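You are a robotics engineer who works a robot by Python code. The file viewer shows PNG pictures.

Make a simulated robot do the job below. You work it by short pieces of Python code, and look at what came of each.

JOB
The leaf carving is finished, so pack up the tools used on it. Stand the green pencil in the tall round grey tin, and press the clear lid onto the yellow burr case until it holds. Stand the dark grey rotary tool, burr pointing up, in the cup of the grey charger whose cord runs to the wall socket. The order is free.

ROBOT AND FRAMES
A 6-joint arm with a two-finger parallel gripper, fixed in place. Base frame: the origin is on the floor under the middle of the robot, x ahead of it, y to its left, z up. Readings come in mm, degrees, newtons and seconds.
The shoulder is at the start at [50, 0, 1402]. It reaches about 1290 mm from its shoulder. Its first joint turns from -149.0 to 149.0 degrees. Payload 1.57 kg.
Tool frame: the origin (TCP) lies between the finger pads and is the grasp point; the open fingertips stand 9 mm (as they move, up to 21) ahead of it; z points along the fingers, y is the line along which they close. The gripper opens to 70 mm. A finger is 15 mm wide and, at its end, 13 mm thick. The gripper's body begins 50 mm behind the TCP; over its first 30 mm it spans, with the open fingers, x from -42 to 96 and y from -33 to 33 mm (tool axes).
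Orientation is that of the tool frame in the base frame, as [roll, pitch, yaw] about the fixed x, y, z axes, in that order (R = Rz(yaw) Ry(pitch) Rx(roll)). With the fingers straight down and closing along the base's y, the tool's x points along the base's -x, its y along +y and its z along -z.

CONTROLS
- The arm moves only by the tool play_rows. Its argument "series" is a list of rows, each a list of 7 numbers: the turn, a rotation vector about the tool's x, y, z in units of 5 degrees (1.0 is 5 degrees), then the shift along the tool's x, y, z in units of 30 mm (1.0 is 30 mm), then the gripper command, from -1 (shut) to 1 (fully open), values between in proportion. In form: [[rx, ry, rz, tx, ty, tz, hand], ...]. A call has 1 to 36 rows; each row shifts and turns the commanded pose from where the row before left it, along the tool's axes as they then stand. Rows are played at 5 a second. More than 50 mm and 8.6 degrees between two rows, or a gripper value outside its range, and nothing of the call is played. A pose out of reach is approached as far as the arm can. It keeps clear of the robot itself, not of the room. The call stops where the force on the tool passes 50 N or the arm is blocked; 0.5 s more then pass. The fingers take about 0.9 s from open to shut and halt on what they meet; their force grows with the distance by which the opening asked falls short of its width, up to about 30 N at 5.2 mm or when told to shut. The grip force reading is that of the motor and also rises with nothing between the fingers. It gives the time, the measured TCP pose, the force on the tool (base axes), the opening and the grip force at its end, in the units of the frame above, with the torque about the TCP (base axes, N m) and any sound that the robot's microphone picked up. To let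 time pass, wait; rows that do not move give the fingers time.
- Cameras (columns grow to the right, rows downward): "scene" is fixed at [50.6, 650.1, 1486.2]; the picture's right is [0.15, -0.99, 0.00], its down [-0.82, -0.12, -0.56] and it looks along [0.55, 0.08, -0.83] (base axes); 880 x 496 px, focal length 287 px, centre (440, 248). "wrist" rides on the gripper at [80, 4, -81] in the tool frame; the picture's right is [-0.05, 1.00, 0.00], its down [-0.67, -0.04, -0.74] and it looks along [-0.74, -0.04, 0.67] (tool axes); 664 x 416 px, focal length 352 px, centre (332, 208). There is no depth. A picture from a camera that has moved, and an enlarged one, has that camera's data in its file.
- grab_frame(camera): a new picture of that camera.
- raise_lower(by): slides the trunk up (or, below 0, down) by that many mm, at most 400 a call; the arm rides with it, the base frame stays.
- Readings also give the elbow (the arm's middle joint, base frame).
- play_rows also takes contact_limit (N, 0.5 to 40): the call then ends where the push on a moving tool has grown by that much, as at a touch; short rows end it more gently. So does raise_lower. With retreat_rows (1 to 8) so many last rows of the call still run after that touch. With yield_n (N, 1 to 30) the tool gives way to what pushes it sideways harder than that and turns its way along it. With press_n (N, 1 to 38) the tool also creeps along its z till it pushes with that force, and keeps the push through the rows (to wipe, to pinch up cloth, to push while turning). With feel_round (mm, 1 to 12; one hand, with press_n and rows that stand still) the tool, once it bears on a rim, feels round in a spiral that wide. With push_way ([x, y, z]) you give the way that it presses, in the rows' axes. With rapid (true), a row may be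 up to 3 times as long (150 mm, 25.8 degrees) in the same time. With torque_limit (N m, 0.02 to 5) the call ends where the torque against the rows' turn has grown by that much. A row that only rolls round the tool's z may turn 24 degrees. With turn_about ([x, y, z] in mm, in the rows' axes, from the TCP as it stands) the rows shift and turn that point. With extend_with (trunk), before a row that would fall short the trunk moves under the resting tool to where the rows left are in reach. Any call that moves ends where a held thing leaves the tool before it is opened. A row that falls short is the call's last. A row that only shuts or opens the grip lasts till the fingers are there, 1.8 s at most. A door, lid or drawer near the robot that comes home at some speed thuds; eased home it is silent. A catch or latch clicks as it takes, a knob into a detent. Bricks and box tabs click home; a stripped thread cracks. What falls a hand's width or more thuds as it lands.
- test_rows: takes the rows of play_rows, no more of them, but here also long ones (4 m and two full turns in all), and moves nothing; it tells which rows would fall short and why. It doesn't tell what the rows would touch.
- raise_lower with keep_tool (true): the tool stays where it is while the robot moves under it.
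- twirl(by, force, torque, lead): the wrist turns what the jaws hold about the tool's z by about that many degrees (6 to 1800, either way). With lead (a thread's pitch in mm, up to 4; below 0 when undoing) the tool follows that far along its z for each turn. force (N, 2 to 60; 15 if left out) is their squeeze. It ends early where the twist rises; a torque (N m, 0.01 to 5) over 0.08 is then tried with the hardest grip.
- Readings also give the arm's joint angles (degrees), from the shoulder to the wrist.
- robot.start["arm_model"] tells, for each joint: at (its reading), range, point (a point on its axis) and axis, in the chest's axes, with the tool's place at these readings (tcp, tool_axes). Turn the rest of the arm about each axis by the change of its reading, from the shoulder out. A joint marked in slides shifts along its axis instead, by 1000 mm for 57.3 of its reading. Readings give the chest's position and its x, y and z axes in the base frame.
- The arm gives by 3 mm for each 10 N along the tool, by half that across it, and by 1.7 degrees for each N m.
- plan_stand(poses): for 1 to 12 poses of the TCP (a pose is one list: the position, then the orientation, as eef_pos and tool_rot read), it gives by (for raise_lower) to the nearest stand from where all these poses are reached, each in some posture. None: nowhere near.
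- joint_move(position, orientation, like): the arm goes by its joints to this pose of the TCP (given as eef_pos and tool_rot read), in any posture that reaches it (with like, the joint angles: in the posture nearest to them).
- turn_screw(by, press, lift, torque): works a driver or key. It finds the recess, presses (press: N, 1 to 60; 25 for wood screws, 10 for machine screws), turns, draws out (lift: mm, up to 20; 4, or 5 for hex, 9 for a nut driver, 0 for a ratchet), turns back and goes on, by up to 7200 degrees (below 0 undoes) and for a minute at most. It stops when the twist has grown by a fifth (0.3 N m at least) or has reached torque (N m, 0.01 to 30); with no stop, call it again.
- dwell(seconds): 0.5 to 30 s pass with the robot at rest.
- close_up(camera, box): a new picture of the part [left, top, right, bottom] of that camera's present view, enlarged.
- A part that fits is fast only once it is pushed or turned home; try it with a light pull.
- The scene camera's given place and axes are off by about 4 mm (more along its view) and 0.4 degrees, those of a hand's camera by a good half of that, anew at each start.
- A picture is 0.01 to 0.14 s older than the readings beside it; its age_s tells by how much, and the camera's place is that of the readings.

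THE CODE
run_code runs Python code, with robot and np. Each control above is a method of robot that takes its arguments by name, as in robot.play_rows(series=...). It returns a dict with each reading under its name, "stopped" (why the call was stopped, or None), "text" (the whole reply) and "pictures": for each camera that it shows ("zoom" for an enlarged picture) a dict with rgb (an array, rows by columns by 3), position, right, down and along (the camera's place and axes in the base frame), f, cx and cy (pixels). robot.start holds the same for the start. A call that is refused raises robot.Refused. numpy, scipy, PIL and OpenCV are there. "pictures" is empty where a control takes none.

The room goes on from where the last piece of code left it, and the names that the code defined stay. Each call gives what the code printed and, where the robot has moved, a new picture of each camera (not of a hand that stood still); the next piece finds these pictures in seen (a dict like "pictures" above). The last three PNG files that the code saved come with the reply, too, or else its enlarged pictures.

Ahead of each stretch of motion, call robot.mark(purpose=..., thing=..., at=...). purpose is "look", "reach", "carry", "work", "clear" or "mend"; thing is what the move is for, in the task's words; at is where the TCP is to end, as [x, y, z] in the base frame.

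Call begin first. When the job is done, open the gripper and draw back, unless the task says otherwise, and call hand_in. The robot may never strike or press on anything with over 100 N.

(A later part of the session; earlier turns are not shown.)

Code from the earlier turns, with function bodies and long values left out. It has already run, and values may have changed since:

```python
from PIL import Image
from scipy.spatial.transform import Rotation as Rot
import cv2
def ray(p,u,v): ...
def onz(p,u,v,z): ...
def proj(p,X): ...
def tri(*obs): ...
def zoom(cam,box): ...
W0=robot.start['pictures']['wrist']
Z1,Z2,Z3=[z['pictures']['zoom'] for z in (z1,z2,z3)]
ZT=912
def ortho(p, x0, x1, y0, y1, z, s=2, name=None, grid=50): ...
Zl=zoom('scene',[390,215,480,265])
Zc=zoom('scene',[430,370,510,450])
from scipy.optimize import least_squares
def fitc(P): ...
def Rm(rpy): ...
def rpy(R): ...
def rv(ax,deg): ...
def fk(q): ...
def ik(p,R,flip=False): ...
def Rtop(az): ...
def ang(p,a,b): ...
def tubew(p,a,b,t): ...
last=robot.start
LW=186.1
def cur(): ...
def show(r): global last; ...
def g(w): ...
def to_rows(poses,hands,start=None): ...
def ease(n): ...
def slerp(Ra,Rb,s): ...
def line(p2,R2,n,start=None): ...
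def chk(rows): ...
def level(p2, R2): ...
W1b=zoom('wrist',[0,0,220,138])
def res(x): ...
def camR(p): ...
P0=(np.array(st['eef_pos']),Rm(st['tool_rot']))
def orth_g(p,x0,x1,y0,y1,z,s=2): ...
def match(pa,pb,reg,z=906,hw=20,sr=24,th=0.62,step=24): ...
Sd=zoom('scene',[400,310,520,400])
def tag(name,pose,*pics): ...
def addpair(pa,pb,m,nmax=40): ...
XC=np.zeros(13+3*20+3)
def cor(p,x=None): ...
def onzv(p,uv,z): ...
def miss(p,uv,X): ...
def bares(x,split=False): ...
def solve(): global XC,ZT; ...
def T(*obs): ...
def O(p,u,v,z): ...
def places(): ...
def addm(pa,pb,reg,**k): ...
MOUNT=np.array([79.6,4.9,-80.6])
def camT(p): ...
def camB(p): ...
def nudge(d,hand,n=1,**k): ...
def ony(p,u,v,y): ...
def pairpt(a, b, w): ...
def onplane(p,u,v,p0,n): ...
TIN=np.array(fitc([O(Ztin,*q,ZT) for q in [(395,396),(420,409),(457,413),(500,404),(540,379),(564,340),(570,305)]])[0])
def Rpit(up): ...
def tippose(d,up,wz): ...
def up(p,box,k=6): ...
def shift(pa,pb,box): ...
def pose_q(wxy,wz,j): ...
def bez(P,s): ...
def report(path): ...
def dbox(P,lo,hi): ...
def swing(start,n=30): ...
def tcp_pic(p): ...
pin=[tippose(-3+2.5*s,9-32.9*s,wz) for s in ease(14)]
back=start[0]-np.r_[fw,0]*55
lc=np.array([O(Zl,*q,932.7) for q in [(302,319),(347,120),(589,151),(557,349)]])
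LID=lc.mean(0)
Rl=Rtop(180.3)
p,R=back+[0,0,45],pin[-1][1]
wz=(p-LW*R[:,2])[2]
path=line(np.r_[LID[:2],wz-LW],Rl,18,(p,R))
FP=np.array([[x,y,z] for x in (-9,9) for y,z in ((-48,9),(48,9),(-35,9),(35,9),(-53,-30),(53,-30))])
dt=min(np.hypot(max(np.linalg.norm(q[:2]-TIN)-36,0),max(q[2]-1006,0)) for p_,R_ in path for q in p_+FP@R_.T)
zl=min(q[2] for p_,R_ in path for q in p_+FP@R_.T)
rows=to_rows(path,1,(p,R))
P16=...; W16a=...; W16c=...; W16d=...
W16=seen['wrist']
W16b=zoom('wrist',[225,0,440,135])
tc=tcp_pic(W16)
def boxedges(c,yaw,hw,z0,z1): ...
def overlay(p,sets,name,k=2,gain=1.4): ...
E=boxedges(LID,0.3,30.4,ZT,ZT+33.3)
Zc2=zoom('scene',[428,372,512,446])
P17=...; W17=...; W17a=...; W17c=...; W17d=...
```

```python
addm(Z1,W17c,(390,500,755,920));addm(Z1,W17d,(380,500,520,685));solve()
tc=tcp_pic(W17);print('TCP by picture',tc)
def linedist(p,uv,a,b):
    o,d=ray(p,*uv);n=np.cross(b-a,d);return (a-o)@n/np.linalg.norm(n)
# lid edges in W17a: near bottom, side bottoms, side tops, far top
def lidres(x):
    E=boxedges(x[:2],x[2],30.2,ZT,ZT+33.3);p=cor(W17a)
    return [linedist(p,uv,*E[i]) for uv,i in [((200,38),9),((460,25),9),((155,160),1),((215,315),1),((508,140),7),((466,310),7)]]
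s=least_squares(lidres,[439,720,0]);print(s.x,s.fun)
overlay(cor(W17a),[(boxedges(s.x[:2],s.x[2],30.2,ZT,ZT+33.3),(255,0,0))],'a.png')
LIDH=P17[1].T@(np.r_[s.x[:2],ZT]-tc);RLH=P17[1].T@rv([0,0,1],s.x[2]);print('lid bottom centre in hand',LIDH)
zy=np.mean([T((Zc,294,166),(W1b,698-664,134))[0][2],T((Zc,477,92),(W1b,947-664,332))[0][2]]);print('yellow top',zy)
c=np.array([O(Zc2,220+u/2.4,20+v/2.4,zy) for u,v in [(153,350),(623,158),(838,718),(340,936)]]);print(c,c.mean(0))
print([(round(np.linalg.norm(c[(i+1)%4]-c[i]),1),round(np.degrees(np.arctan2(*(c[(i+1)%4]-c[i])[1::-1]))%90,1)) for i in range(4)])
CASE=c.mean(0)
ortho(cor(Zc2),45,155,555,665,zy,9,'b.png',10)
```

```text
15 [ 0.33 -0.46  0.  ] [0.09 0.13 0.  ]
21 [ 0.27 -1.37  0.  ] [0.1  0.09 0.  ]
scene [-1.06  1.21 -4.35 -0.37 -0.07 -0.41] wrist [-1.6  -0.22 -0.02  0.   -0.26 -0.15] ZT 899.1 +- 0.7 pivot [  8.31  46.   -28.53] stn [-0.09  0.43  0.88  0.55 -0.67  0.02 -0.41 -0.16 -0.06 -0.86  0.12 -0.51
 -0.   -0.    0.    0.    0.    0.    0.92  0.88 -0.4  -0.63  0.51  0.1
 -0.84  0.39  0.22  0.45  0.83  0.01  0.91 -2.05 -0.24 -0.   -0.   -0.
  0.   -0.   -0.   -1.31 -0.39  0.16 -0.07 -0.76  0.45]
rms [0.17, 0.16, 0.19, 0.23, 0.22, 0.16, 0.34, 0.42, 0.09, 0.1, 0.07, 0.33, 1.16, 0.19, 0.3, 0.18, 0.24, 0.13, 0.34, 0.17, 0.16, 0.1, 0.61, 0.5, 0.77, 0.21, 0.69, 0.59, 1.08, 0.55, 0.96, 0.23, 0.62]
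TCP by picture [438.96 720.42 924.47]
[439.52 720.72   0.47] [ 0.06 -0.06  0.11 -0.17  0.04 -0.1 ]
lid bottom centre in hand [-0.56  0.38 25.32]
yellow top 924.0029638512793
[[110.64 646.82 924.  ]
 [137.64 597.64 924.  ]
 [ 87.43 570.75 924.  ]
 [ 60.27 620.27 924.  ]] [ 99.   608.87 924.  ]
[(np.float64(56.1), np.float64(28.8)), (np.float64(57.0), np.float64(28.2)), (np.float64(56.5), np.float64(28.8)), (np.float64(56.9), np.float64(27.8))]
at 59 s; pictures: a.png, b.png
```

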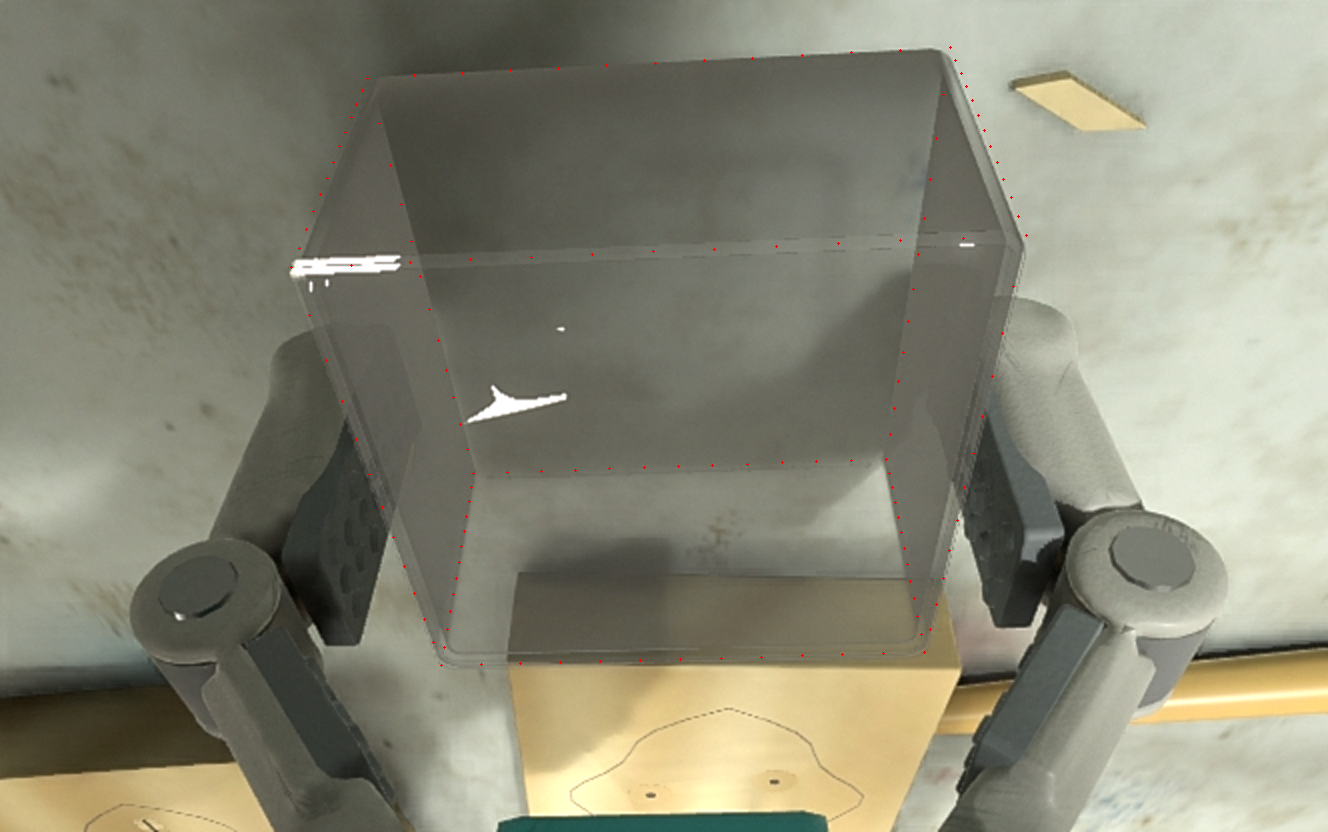

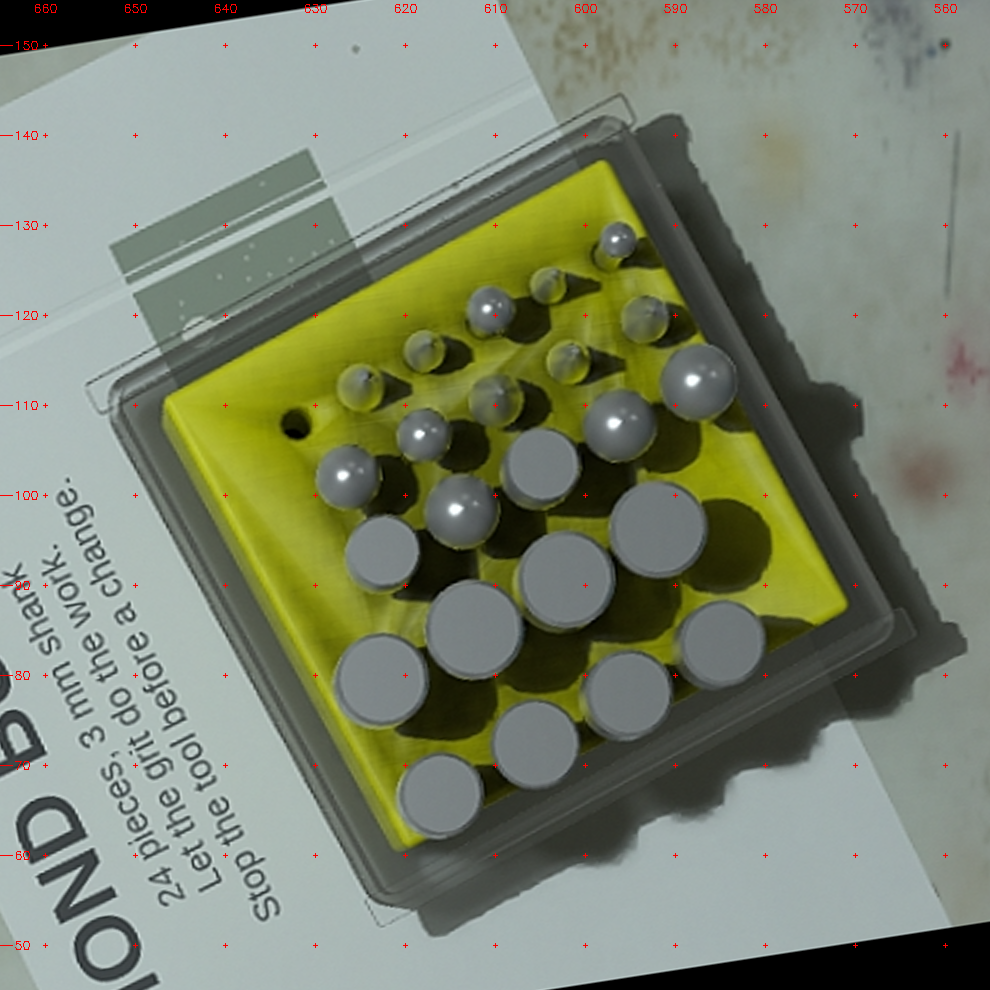

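```python
Rc_=rv([0,0,1],28.4)@RLH.T;print(rpy(Rc_))
tgt=CASE-Rc_@LIDH
robot.mark(purpose='carry',thing='clear lid',at=[float(tgt[0]),float(tgt[1]),940])
show(robot.raise_lower(by=57))
if last['stopped'] is None and last['grasp_force']>20 and last['gripper_width']>59:
    p0=tc+[0,0,57];start=(p0,cur()[1])
    path=line(np.r_[tgt[:2],p0[2]],Rc_,16,start);rows=to_rows(path,-1,start);chk(rows)
    t=robot.test_rows(series=rows)['text'];print(t)
    if t.startswith('every'):
        show(robot.play_rows(series=rows))
        P18=cur();W18c=zoom('wrist',[440,0,664,220]);W18d=zoom('wrist',[200,130,470,310]);W18a=zoom('wrist',[215,0,465,170]);tag('18',P18,W18a,W18c,W18d)
```

```text
[-179.8     0.   -151.67]
clock: 60.4
eef_pos: [438.6, 720.5, 980.9]
tool_rot: [-179.8, 0.0, -179.6]
ft_force: [-0.1, 0.2, 0.8]
torque: [0.02, 0.02, 0.03]
gripper_width: 61.5
grasp_force: 29.4
joint angles: [-61.6, 0.0, 9.8, 9.6, 0.0, -90.1, 61.2]
elbow: [389.8, 631.9, 1168.9]
trunk travel left (down, up): [-663.0, 307.0]
chest position: [0.5, 0.7, 1167.3]
chest axes: [[1.0, 0.0, 0.0], [0.0, 1.0, 0.0], [0.0, 0.0, 1.0]]
max step 2.6045013259627146 33.41479697752276 16
every row is in reach
clock: 64.1
eef_pos: [99.5, 608.0, 981.6]
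tool_rot: [-179.8, 0.0, -151.6]
ft_force: [-0.6, 0.0, -0.3]
torque: [0.01, -0.02, -0.04]
gripper_width: 61.5
grasp_force: 29.3
joint angles: [-85.4, 0.0, 3.8, 3.6, -0.1, -90.1, 57.1]
elbow: [91.0, 508.3, 1169.2]
joints allow a turn about the tool's z of: [110.0, -220.0]
trunk travel left (down, up): [-663.0, 307.0]
chest position: [0.4, 0.7, 1167.2]
chest axes: [[1.0, 0.0, 0.0001], [0.0, 1.0, -0.0001], [-0.0001, 0.0001, 1.0]]
at 64 s; pictures: scene, wrist, 153_zoom.png, 154_zoom.png, 155_zoom.png
```

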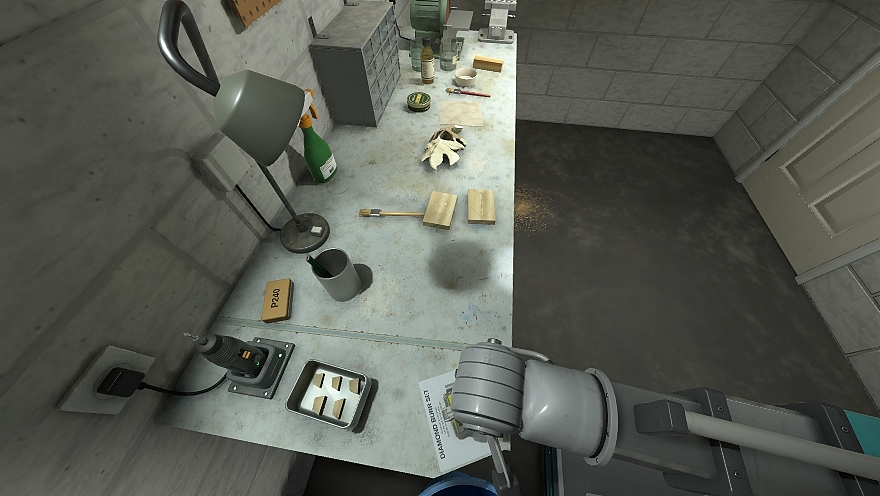

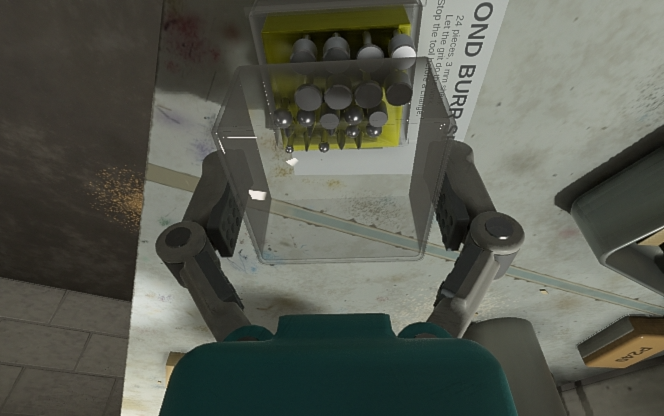

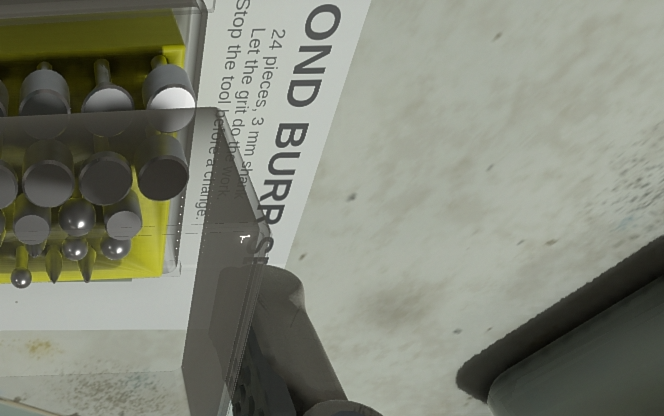

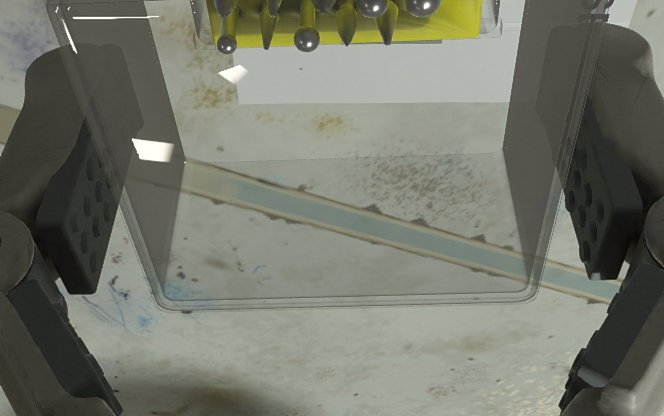

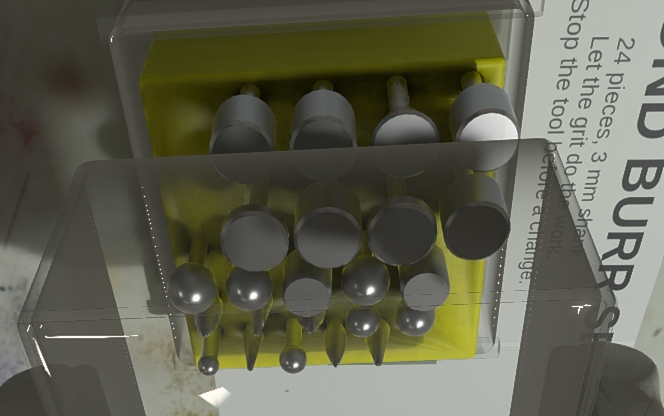

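```python
W18=seen['wrist'];W18e=zoom('wrist',[140,0,260,170]);W18f=zoom('wrist',[480,0,664,140]);W18b=zoom('wrist',[170,40,500,320]);tag('18',P18,W18,W18e,W18f,W18b)
addm(Z2,W18f,(0,170,660,800));addm(Z2,W18d,(140,260,540,720));addm(Z2,W18e,(80,220,525,590));solve()
tc18=tcp_pic(W18);tc17=tcp_pic(W17);print('TCP by picture',tc18,tc17)
cs=[(153,350),(623,158),(838,718),(340,936)];cw=[(476,359),(190,369),(140,79),(504,62)]
Y=[T((Zc2,220+a[0]/2.4,20+a[1]/2.4),(W18a,*b)) for a,b in zip(cs,cw)];print(Y)
s=least_squares(lidres,[439,720,0]);LIDH=P17[1].T@(np.r_[s.x[:2],ZT]-tc17);RLH=P17[1].T@rv([0,0,1],s.x[2])
lb=tc18+P18[1]@LIDH;ly=rpy(P18[1]@RLH);print('lid bottom centre',lb,'lid rpy',ly)
c=np.array([O(Zc2,220+u/2.4,20+v/2.4,924) for u,v in cs]);print('case by scene',c.mean(0))
overlay(cor(W18a),[(boxedges(lb,ly[2],28.3,904,924),(255,0,0)),(boxedges(lb,ly[2],30.2,lb[2],lb[2]+33.3),(0,255,255))],'a.png',gain=1.7)
for z,n in ((924,'b.png'),):
    ortho(cor(W18a),45,155,555,665,z,9,n,10)
print('discs',[T((Zc2,220+a[0]/2.4,20+a[1]/2.4),(W18a,*b)) for a,b in (((386,871),(488,140)),((701,738),(242,155)),((338,717),(475,229)),((644,588),(254,238)),((697,423),(191,287)))])
```

```text
18 [-1.16  0.06  0.  ] [0.04 0.05 0.  ]
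8 [-1.2   0.43  0.  ] [0.07 0.05 0.  ]
few
scene [-1.2   1.13 -3.98 -0.37 -0.07 -0.42] wrist [-1.37 -0.19 -0.04 -0.   -0.25 -0.16] ZT 899.3 +- 0.6 pivot [  8.58  45.92 -28.77] stn [-0.12  0.48  0.76  0.45 -0.66  0.01 -0.51 -0.16  0.01 -0.92  0.1  -0.56
  0.    0.   -0.    0.   -0.   -0.    0.88  0.9  -0.36 -0.52  0.44  0.13
 -0.73  0.31  0.28  0.56  0.76  0.03  1.04 -2.14 -0.2   0.   -0.    0.
 -0.   -0.    0.   -1.27 -0.5   0.2  -0.03 -0.87  0.52 -0.66  0.32 -0.21]
rms [0.17, 0.15, 0.2, 0.23, 0.23, 0.17, 0.33, 0.42, 0.09, 0.1, 0.07, 0.33, 1.16, 0.19, 0.29, 0.17, 0.24, 0.13, 0.34, 0.17, 0.16, 0.1, 0.13, 0.27, 0.76, 0.54, 0.77, 0.32, 0.6, 0.56, 1.08, 0.47, 0.95, 0.25, 0.64]
TCP by picture [ 98.52 607.42 981.1 ] [439.01 720.31 924.53]
[(array([110.73, 647.08, 924.57]), [0.1, 0.1]), (array([138.23, 597.22, 923.38]), [0.6, 0.6]), (array([ 87.72, 570.95, 923.59]), [0.1, 0.1]), (array([ 60.97, 620.22, 924.57]), [0.5, 0.5])]
lid bottom centre [ 98.75 608.15 955.89] lid rpy [ 0.    0.   28.48]
case by scene [ 99.27 609.05 924.  ]
discs [(array([ 66.25, 617.55, 943.  ]), [0.0, 0.0]), (array([ 82.46, 587.3 , 943.9 ]), [0.1, 0.1]), (array([ 78.77, 623.77, 942.33]), [0.1, 0.1]), (array([ 94.91, 593.97, 941.92]), [0.0, 0.0]), (array([111.6 , 588.95, 935.7 ]), [0.0, 0.0])]
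at 64 s; pictures: a.png, b.png
```

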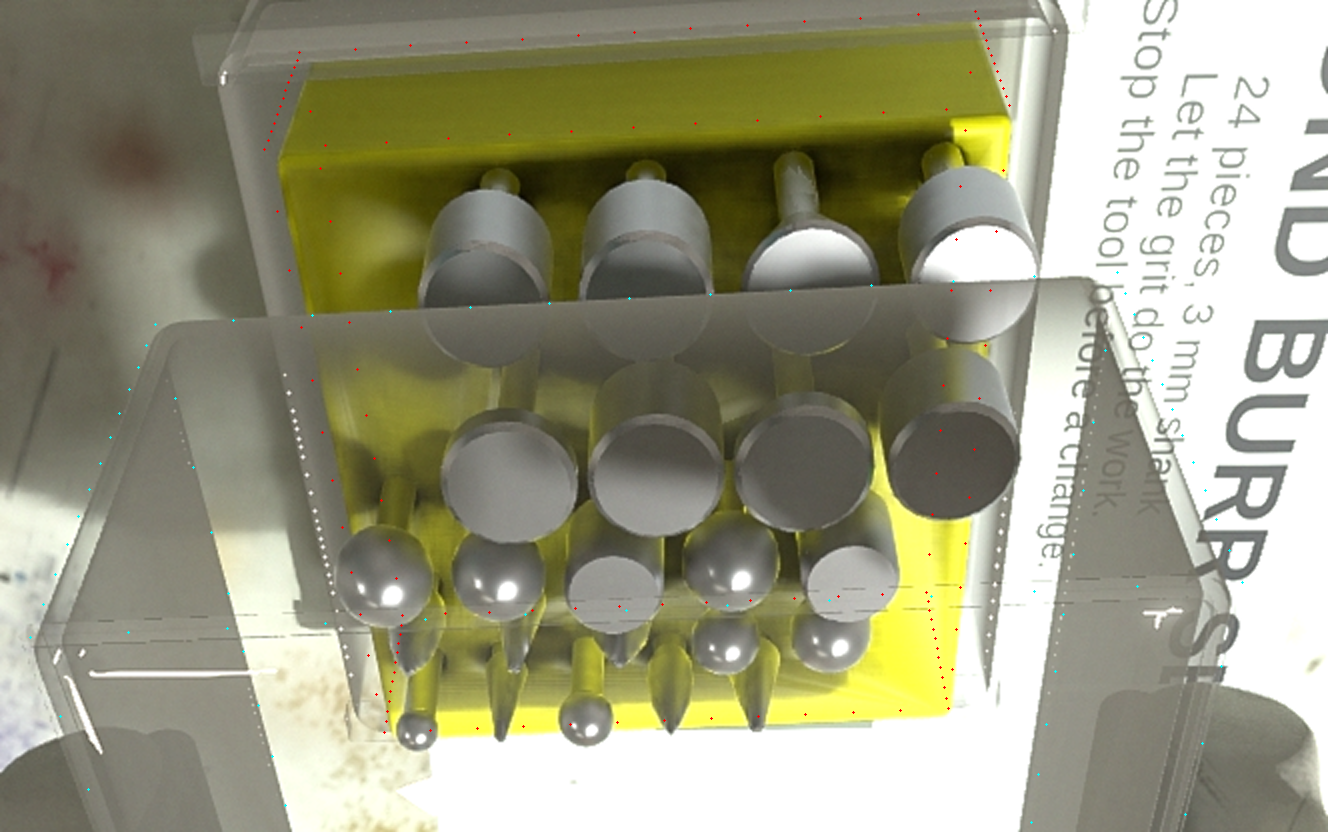

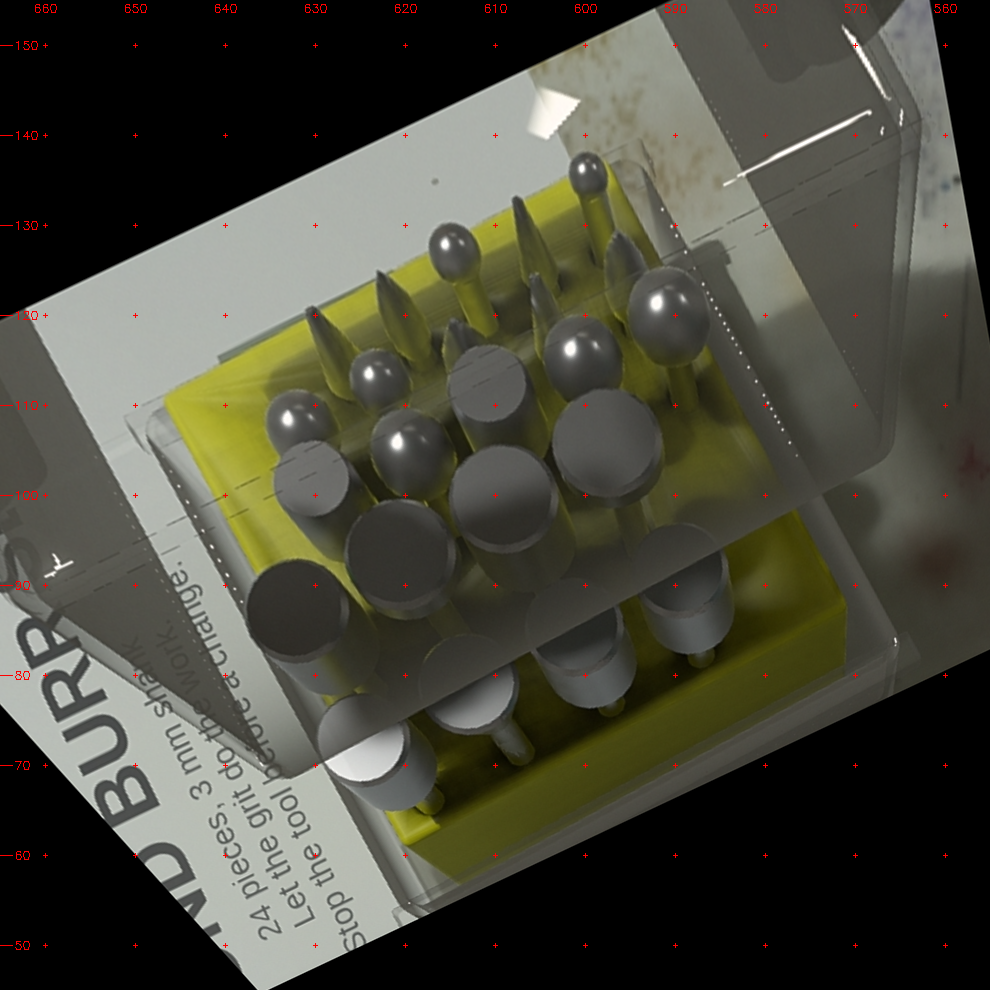

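```python
CASE=np.array([99.35,608.95,924])
nudge([0.6,0.85,0],-1)
def camshift(pa,pb,regs):
    # shift of the camera between two wrist pictures of the same orientation, from bench and paper texture
    A=cor(pa);B=dict(pb);B.update({k:A[k] for k in ('right','down','along')});return A,B
def locate(prior,boxes=([430,0,664,170],[200,130,470,310],[120,0,270,200])):
    t,R=cur();Rc=P0[1].T@camR(W0);o=MOUNT+Rc@XC[6:9];Rc=R@Rc@Rot.from_rotvec(np.radians(XC[9:12])).as_matrix()
    obs=[]
    for bx in boxes:
        p=dict(zoom('wrist',bx));p.update(position=prior+R@o,right=Rc[:,0],down=Rc[:,1],along=Rc[:,2])
        for ref in (cor(Z2),cor(Sd)):
            m=match(ref,p,(0,300,525,800),z=ZT,sr=12,step=16)
            obs+=[(a,ray(p,*proj(p,b))[1]) for a,b,c in m if np.linalg.norm(a-b)<3]
    def r(x): return np.concatenate([np.cross(a-(prior+x+R@o),d) for a,d in obs])
    s=least_squares(r,np.zeros(3),loss='soft_l1',f_scale=0.2)
    print('matches',len(obs),'rms',np.sqrt((s.fun**2).mean()).round(2))
    return prior+s.x,dict(position=prior+s.x+R@o,right=Rc[:,0],down=Rc[:,1],along=Rc[:,2])
tc19,cam=locate(tc18+[0.6,0.85,0]);lb=tc19+cur()[1]@LIDH;ly=rpy(cur()[1]@RLH);print('lid',lb,ly,'off',lb-CASE)
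q=dict(zoom('wrist',[215,0,465,170]));q.update(cam)
overlay(q,[(boxedges(lb,ly[2],28.3,904,924),(255,0,0))],'a.png',gain=1.7)
```

```text
clock: 64.8
eef_pos: [99.3, 609.0, 982.1]
tool_rot: [-179.8, 0.0, -151.6]
ft_force: [-0.9, 0.8, 0.2]
torque: [0.0, 0.02, 0.04]
gripper_width: 61.5
grasp_force: 29.3
joint angles: [-85.4, 0.0, 3.9, 3.7, -0.1, -90.1, 57.0]
elbow: [89.5, 508.4, 1168.6]
joints allow a turn about the tool's z of: [110.0, -220.0]
trunk travel left (down, up): [-663.0, 307.0]
chest position: [0.4, 0.6, 1167.2]
chest axes: [[1.0, 0.0, 0.0001], [0.0, 1.0, 0.0], [-0.0001, 0.0, 1.0]]
matches 219 rms 0.07
lid [ 99.57 609.42 955.8 ] [ 0.    0.   28.48] off [ 0.22  0.47 31.8 ]
at 65 s; pictures: scene, wrist, a.png
```

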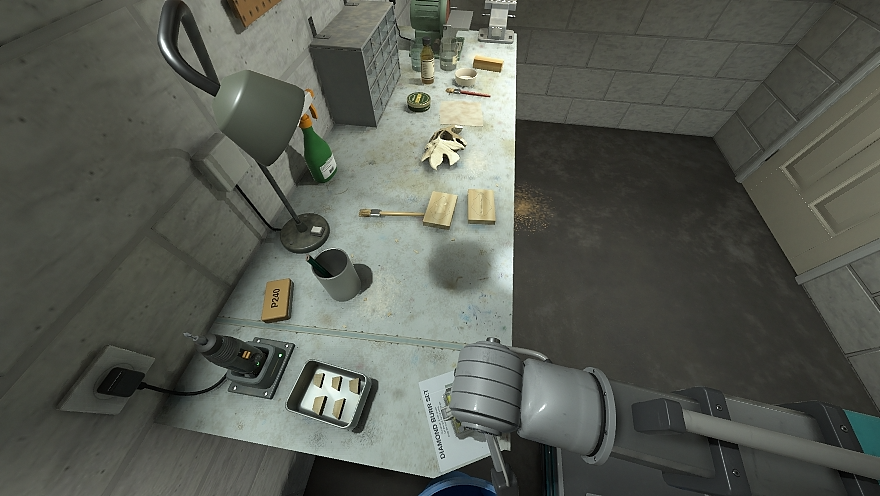

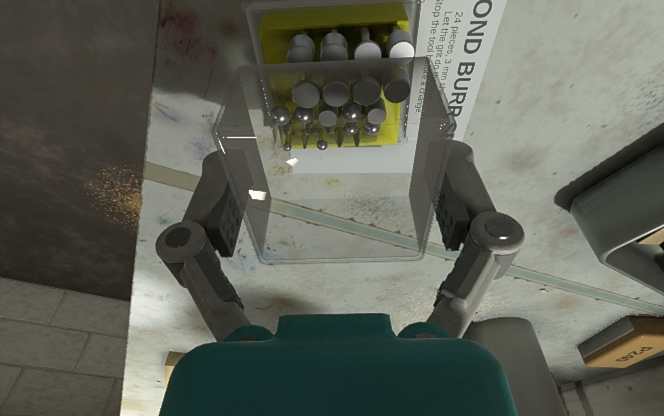

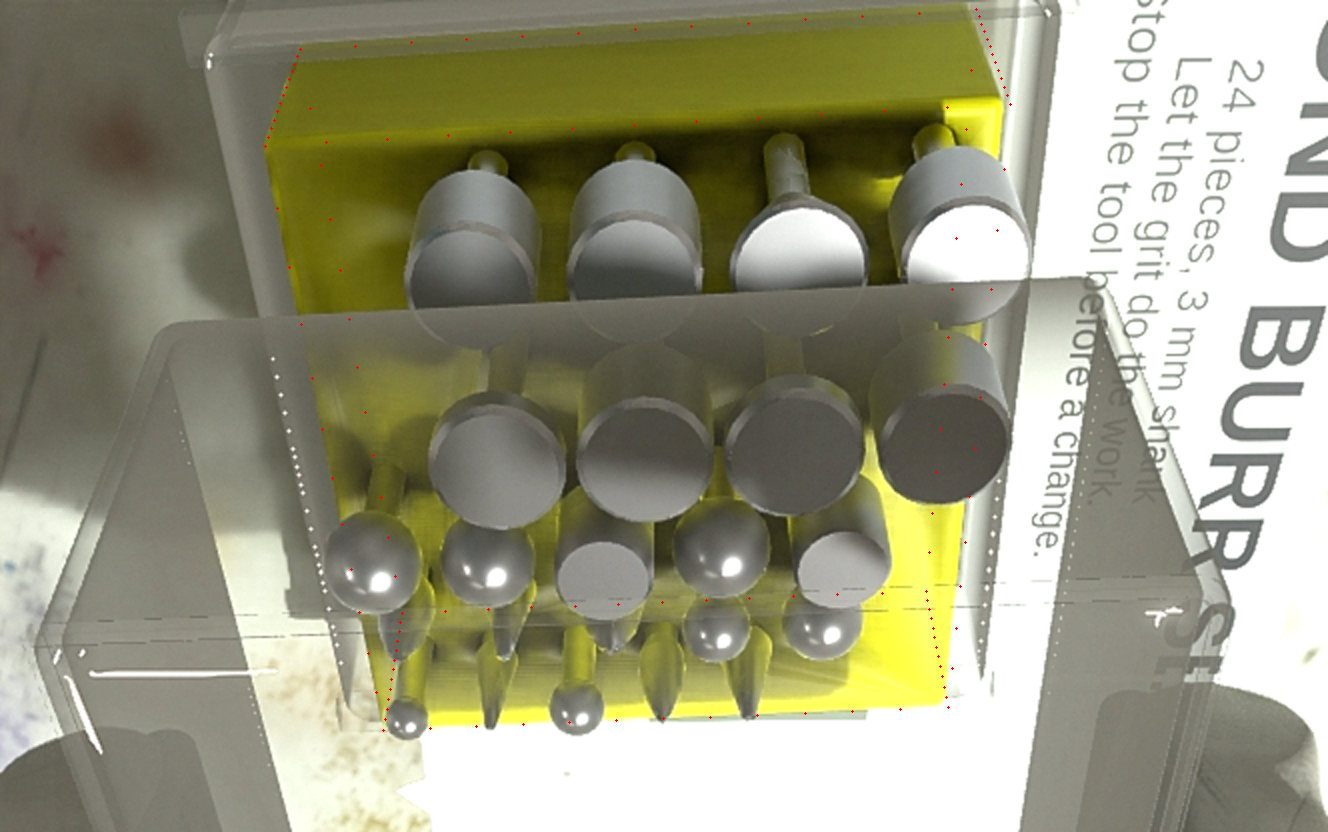

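```python
z0=last['chest position'][2]
show(robot.raise_lower(by=-29.5,contact_limit=3.5))
def check(prior):
    global tcn,lb
    tcn,cam=locate(prior,boxes=([450,0,664,200],[200,170,470,310],[100,0,230,200]));lb=tcn+cur()[1]@LIDH;ly=rpy(cur()[1]@RLH);print('lid',lb,ly,'off',lb-CASE)
    q=dict(zoom('wrist',[190,10,480,280]));q.update(cam)
    overlay(q,[(boxedges(lb,ly[2],28.3,904,924),(255,0,0))],'a.png',gain=1.6)
    a=zoom('wrist',[205,15,305,115]);b=zoom('wrist',[370,10,470,110])
    Image.fromarray(np.clip(np.hstack([a['rgb'],b['rgb']])*1.6,0,255).astype(np.uint8)).save('b.png')
    return q,a,b
Q20=check(tc19+[0,0,last['chest position'][2]-z0])
```

```text
clock: 66.4
eef_pos: [100.1, 608.7, 967.7]
tool_rot: [-179.8, 0.1, -151.6]
ft_force: [0.5, 0.1, 0.3]
torque: [0.03, 0.01, -0.05]
gripper_width: 61.5
grasp_force: 29.6
joint angles: [-85.4, 0.0, 3.9, 3.6, -0.2, -90.1, 57.0]
elbow: [91.5, 509.3, 1153.7]
trunk travel left (down, up): [-650.0, 320.0]
chest position: [-0.3, 0.3, 1154.7]
chest axes: [[1.0, 0.0, 0.0001], [0.0, 1.0, 0.0], [-0.0001, 0.0, 1.0]]
stopped: the force on the tool changed by as much as was asked; the commanded pose is now the measured one
matches 214 rms 0.07
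lid [ 99.59 609.02 943.05] [-0.   -0.1  28.48] off [ 0.24  0.07 19.05]
at 66 s; pictures: scene, wrist, a.png, b.png
```

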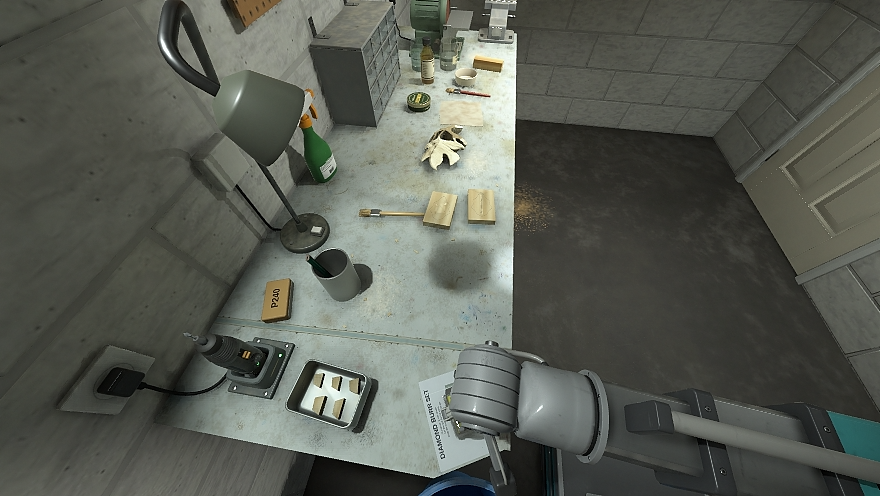

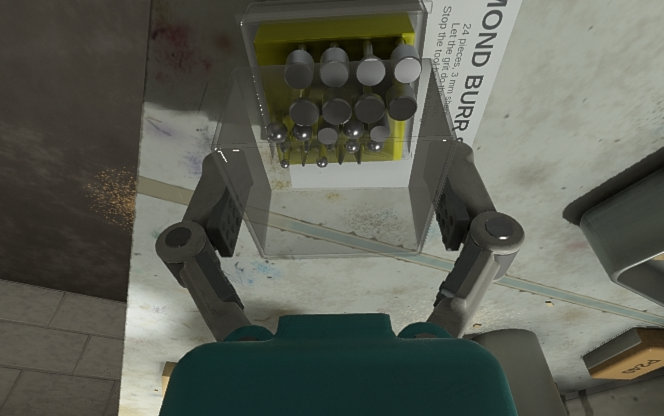

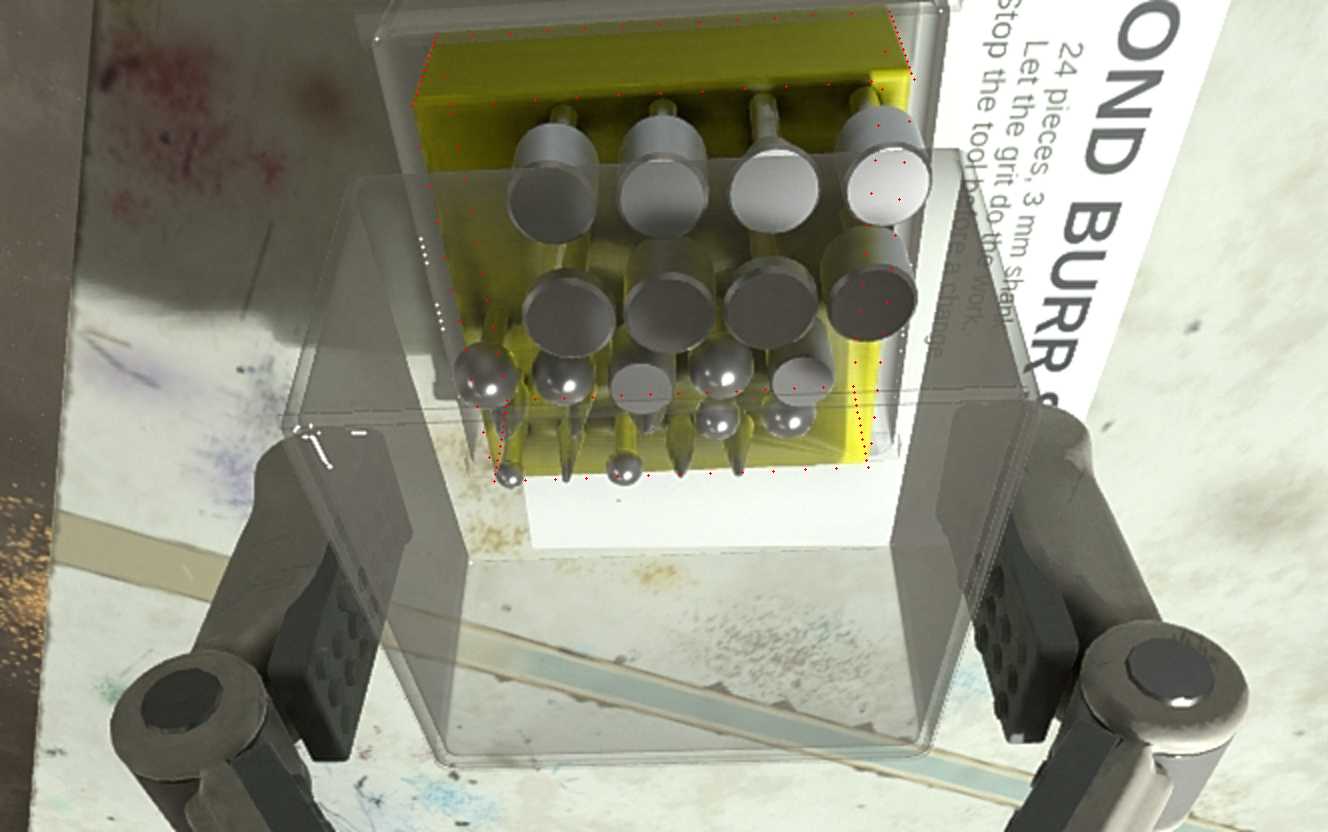

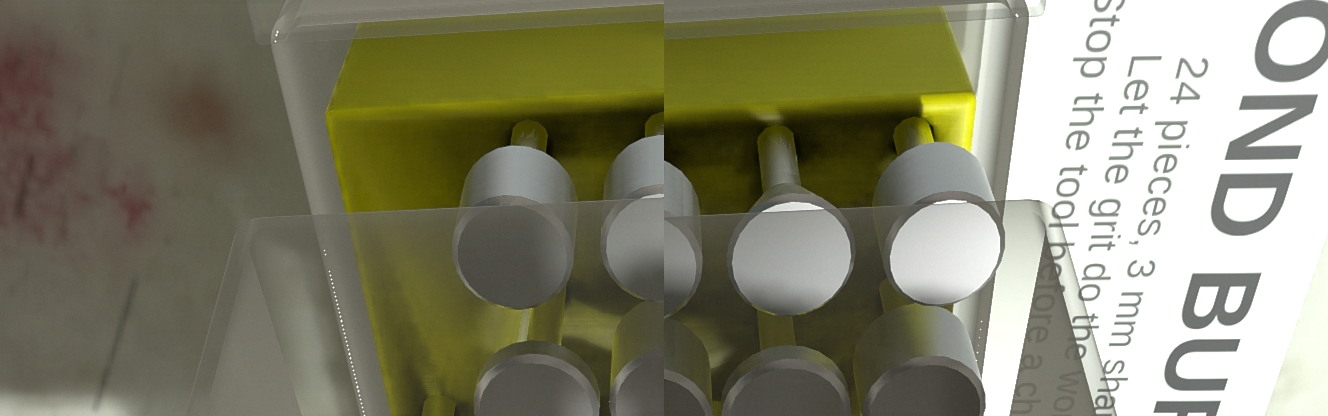

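```python
P20=cur()
W20b=zoom('wrist',[170,40,500,320]);W20l=zoom('wrist',[200,50,340,170]);W20r=zoom('wrist',[330,45,470,165]);W20f=zoom('wrist',[240,170,440,280]);tag('20',P20,W20b,W20l,W20r,W20f)
def enh(p,k=2,gain=1.5): return cv2.resize(np.clip(p['rgb']*gain,0,255).astype(np.uint8),None,fx=k,fy=k,interpolation=cv2.INTER_CUBIC)
Image.fromarray(np.vstack([enh(W18b)[20:720,250:1080],enh(W20b)[20:720,250:1080]])).save('a.png')
Image.fromarray(enh(W20f,2,1.3)).save('b.png')
Image.fromarray(enh(W20r,2,1.5)).save('c.png')
```

```text
at 66 s; pictures: a.png, b.png, c.png
```

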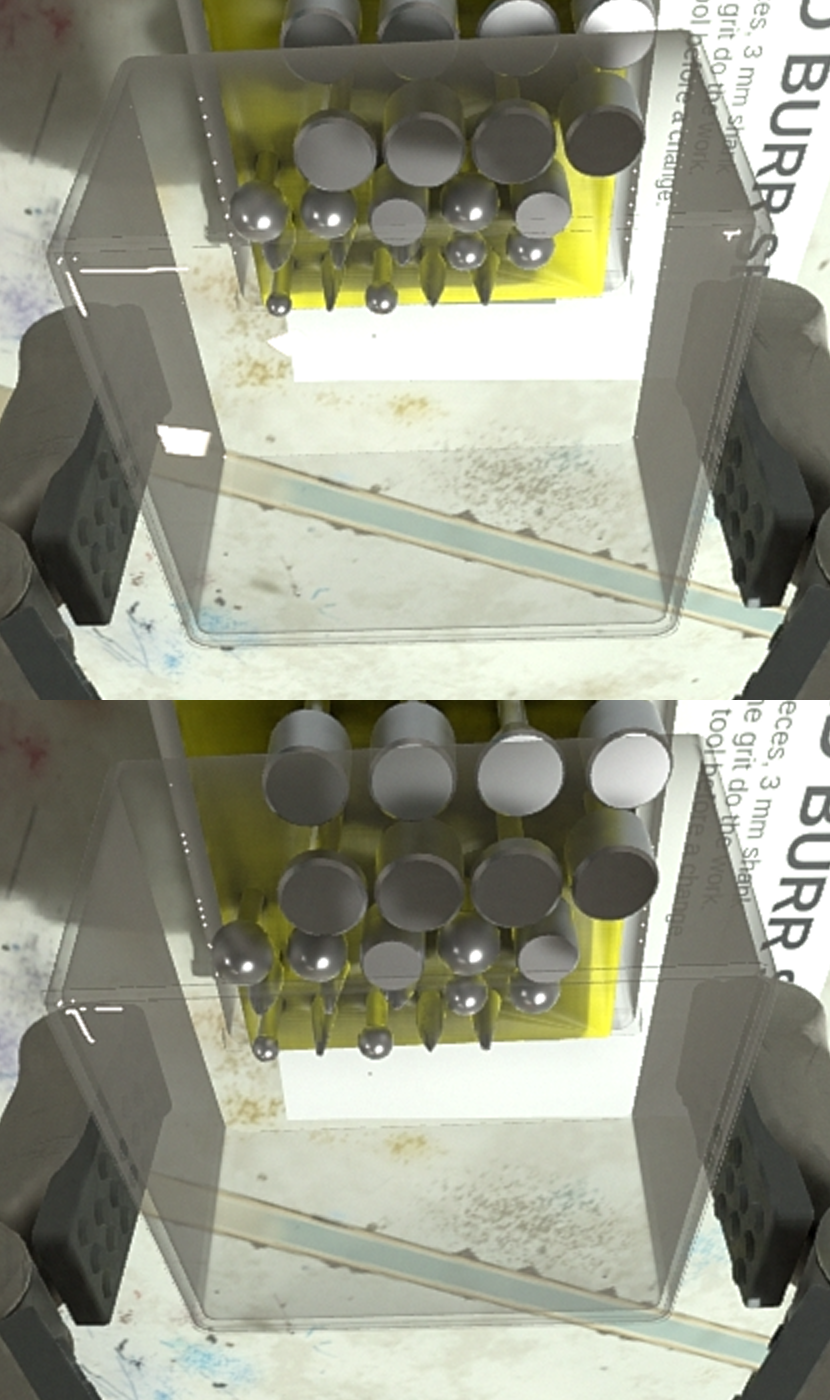

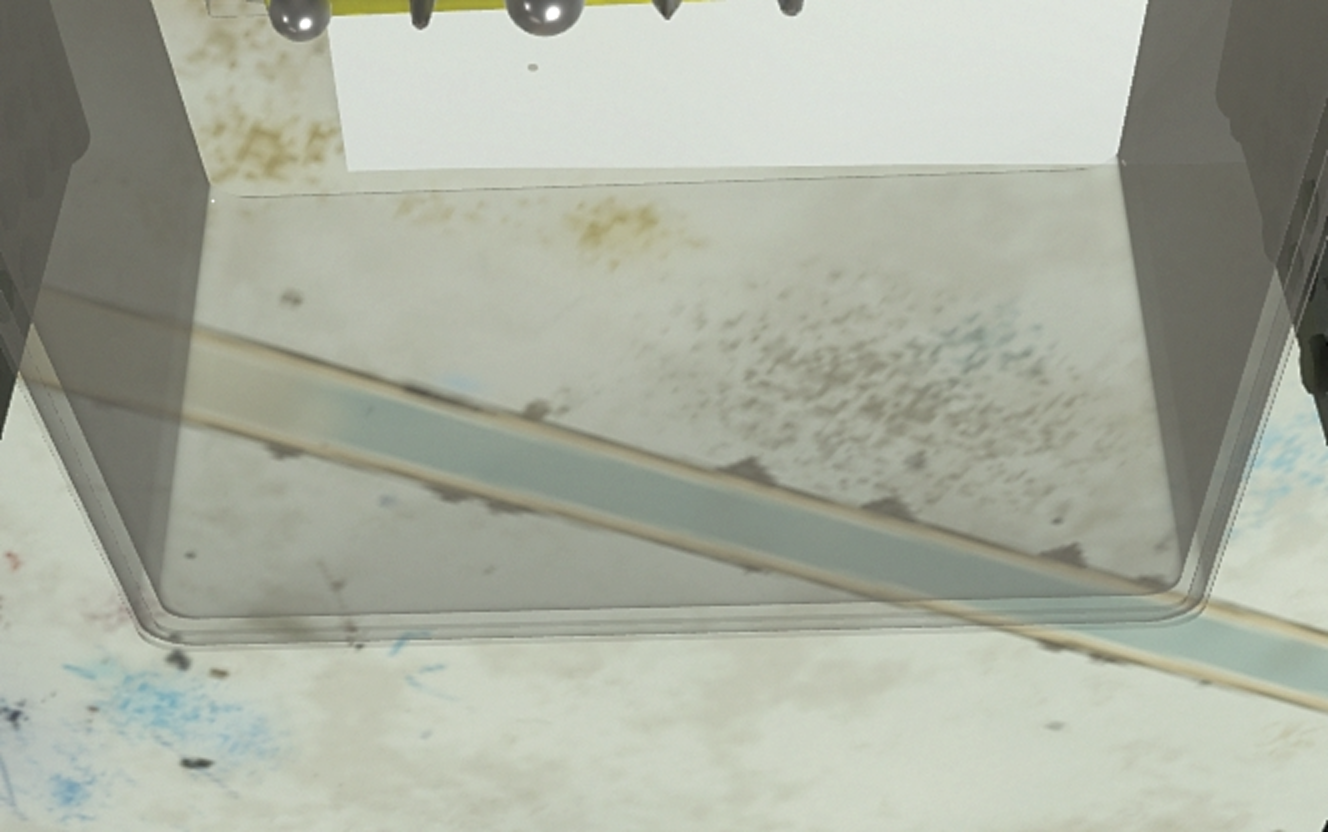

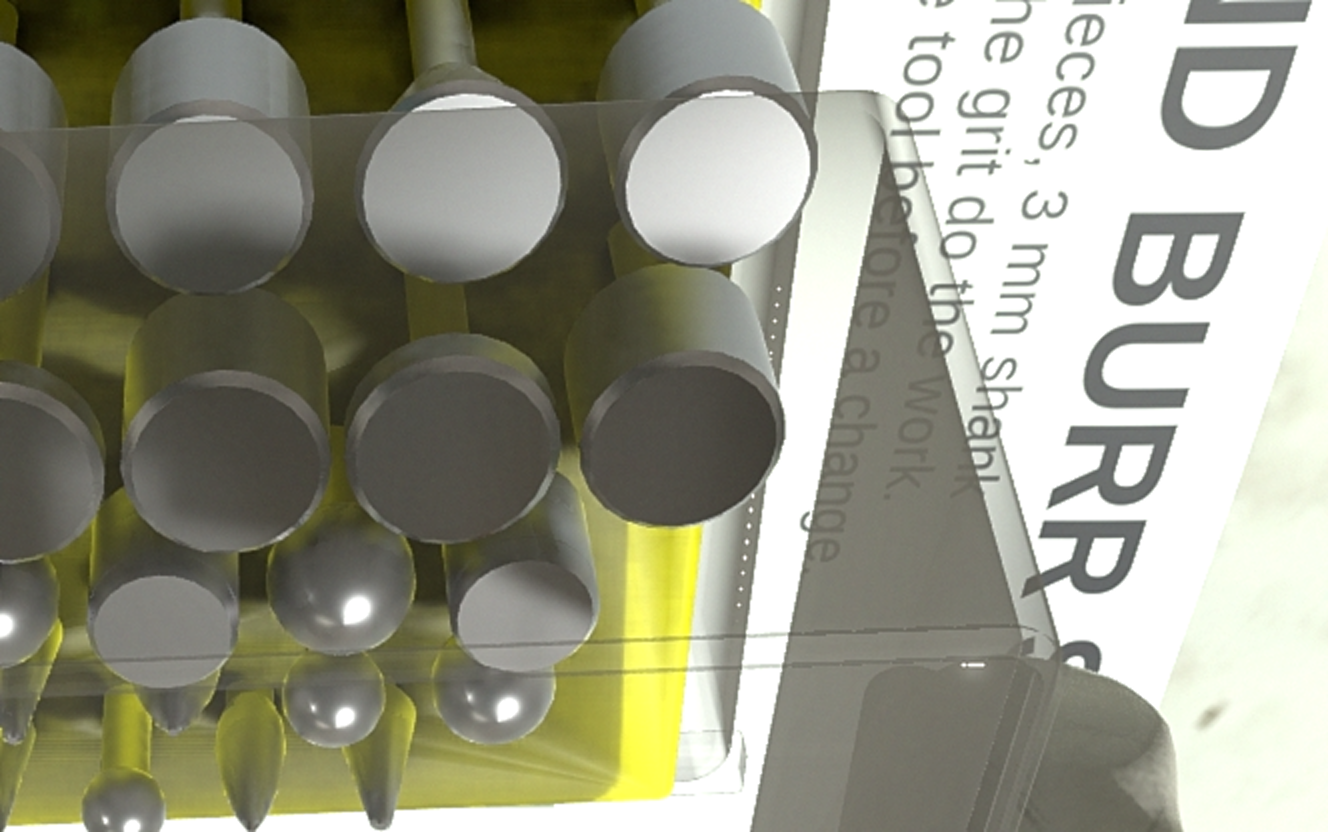

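```python
from scipy.signal import find_peaks
from scipy.ndimage import map_coordinates,gaussian_filter1d
def camTT(p):
    q=dict(p);q['stn']='0';return camT(q)
def prof(p,t0,t1,dist,ys=np.linspace(-24,24,97),step=0.01):
    q=camTT(p);o=q['position'];th=np.arange(t0,t1,step)
    Pn=np.stack([np.broadcast_to((o[0]-dist*np.sin(np.radians(th)))[:,None],(len(th),len(ys))),np.broadcast_to(ys,(len(th),len(ys))),np.broadcast_to((o[2]+dist*np.cos(np.radians(th)))[:,None],(len(th),len(ys)))],-1)
    uv=proj(q,Pn);L=np.log(p['rgb'].astype(float).mean(2)+5)
    V=map_coordinates(L,[uv[...,1]-.5,uv[...,0]-.5],order=1,cval=np.nan)
    V=V[:,np.isfinite(V).all(0)]
    G=np.median(gaussian_filter1d(V,3,axis=0,order=1),axis=1)*1000
    return th,G
def peaks(p,t0,t1,dist,n=5,**k):
    th,G=prof(p,t0,t1,dist,**k);i,_=find_peaks(np.abs(G));i=sorted(i[np.argsort(-np.abs(G[i]))[:n]])
    return [(round(float(th[j]),2),round(float(G[j]),1)) for j in i]
o=camT(W18)['position'];print(o,LIDH)
EDG={'nb':(30.2,0),'nt':(30.2,-33.3),'fb':(-30.2,0),'ft':(-30.2,-33.3)}
for k,(x,z) in EDG.items():
    v=np.array([LIDH[0]+x-o[0],LIDH[2]+z-o[2]]);a=np.degrees(np.arctan2(-v[0],v[1]));d=np.linalg.norm(v)
    print(k,round(a,2),round(d,1))
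    for nm,p in (('17',W17a),('18',W18b),('20',W20b),('20z',W20r if k[0]=='n' else W20f)):
        print('   ',nm,peaks(p,a-(0.5 if k=='nb' else 2),a+(3.6 if k=='nt' else 1.5),d))
```

```text
[ 79.83   3.54 -80.49] [-0.55  0.62 25.21]
nb 25.39 117.0
    17 [(25.12, -0.8), (25.15, -0.7), (25.43, -9.3), (25.49, -9.4), (26.01, -0.8)]
    18 [(25.07, -2.4), (25.23, -3.0), (25.46, 24.0), (25.61, -2.7), (25.64, -2.7)]
    20 [(25.61, 12.4), (25.64, 13.6), (25.76, -1.3), (25.79, -1.0), (26.09, -0.8)]
    20z [(25.46, -1.4), (25.62, 13.2), (25.65, 16.5), (25.72, -5.9), (25.8, 1.5)]
nt 34.72 88.1
    17 [(34.27, 0.6), (34.47, 6.9), (34.87, 1.2), (35.11, -5.7), (35.13, -5.7)]
    18 [(34.45, 3.5), (34.47, 4.0), (34.5, 3.5), (35.03, -2.7), (35.11, -6.3)]
    20 [(37.09, -7.2), (37.11, -7.2), (37.2, 7.9), (37.79, -7.7), (37.86, -3.8)]
    20z [(37.12, -14.9), (37.22, 17.8), (37.82, -11.7), (37.86, -7.5), (37.96, 3.8)]
fb 46.29 153.0
    17 [(46.18, 1.0), (46.46, 2.3), (46.6, -1.1), (46.75, 6.1), (46.92, 1.4)]
    18 [(46.56, -5.6), (46.73, 0.7), (46.76, 0.6), (46.93, -0.5), (47.72, -0.4)]
    20 [(44.9, -2.0), (45.18, -6.3), (45.2, -6.2), (45.31, 2.2), (45.33, 2.3)]
    20z [(44.74, -0.7), (44.94, -0.6), (45.2, -13.9), (45.28, 8.3), (45.39, -0.7)]
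ft 56.79 132.2
    17 [(56.24, 4.2), (56.27, 4.0), (56.39, -7.0), (56.97, 5.2), (57.16, 7.3)]
    18 [(56.21, -10.6), (56.35, 18.8), (56.37, 18.4), (56.91, -11.4), (57.04, 14.8)]
    20 [(55.43, -4.7), (55.61, 13.8), (55.84, -6.6), (55.98, 4.4), (56.26, 11.4)]
    20z [(55.59, 25.5), (55.85, -10.4), (56.13, -9.8), (56.23, 21.7), (56.38, 10.3)]
at 66 s; pictures: none, as the robot has not moved
```

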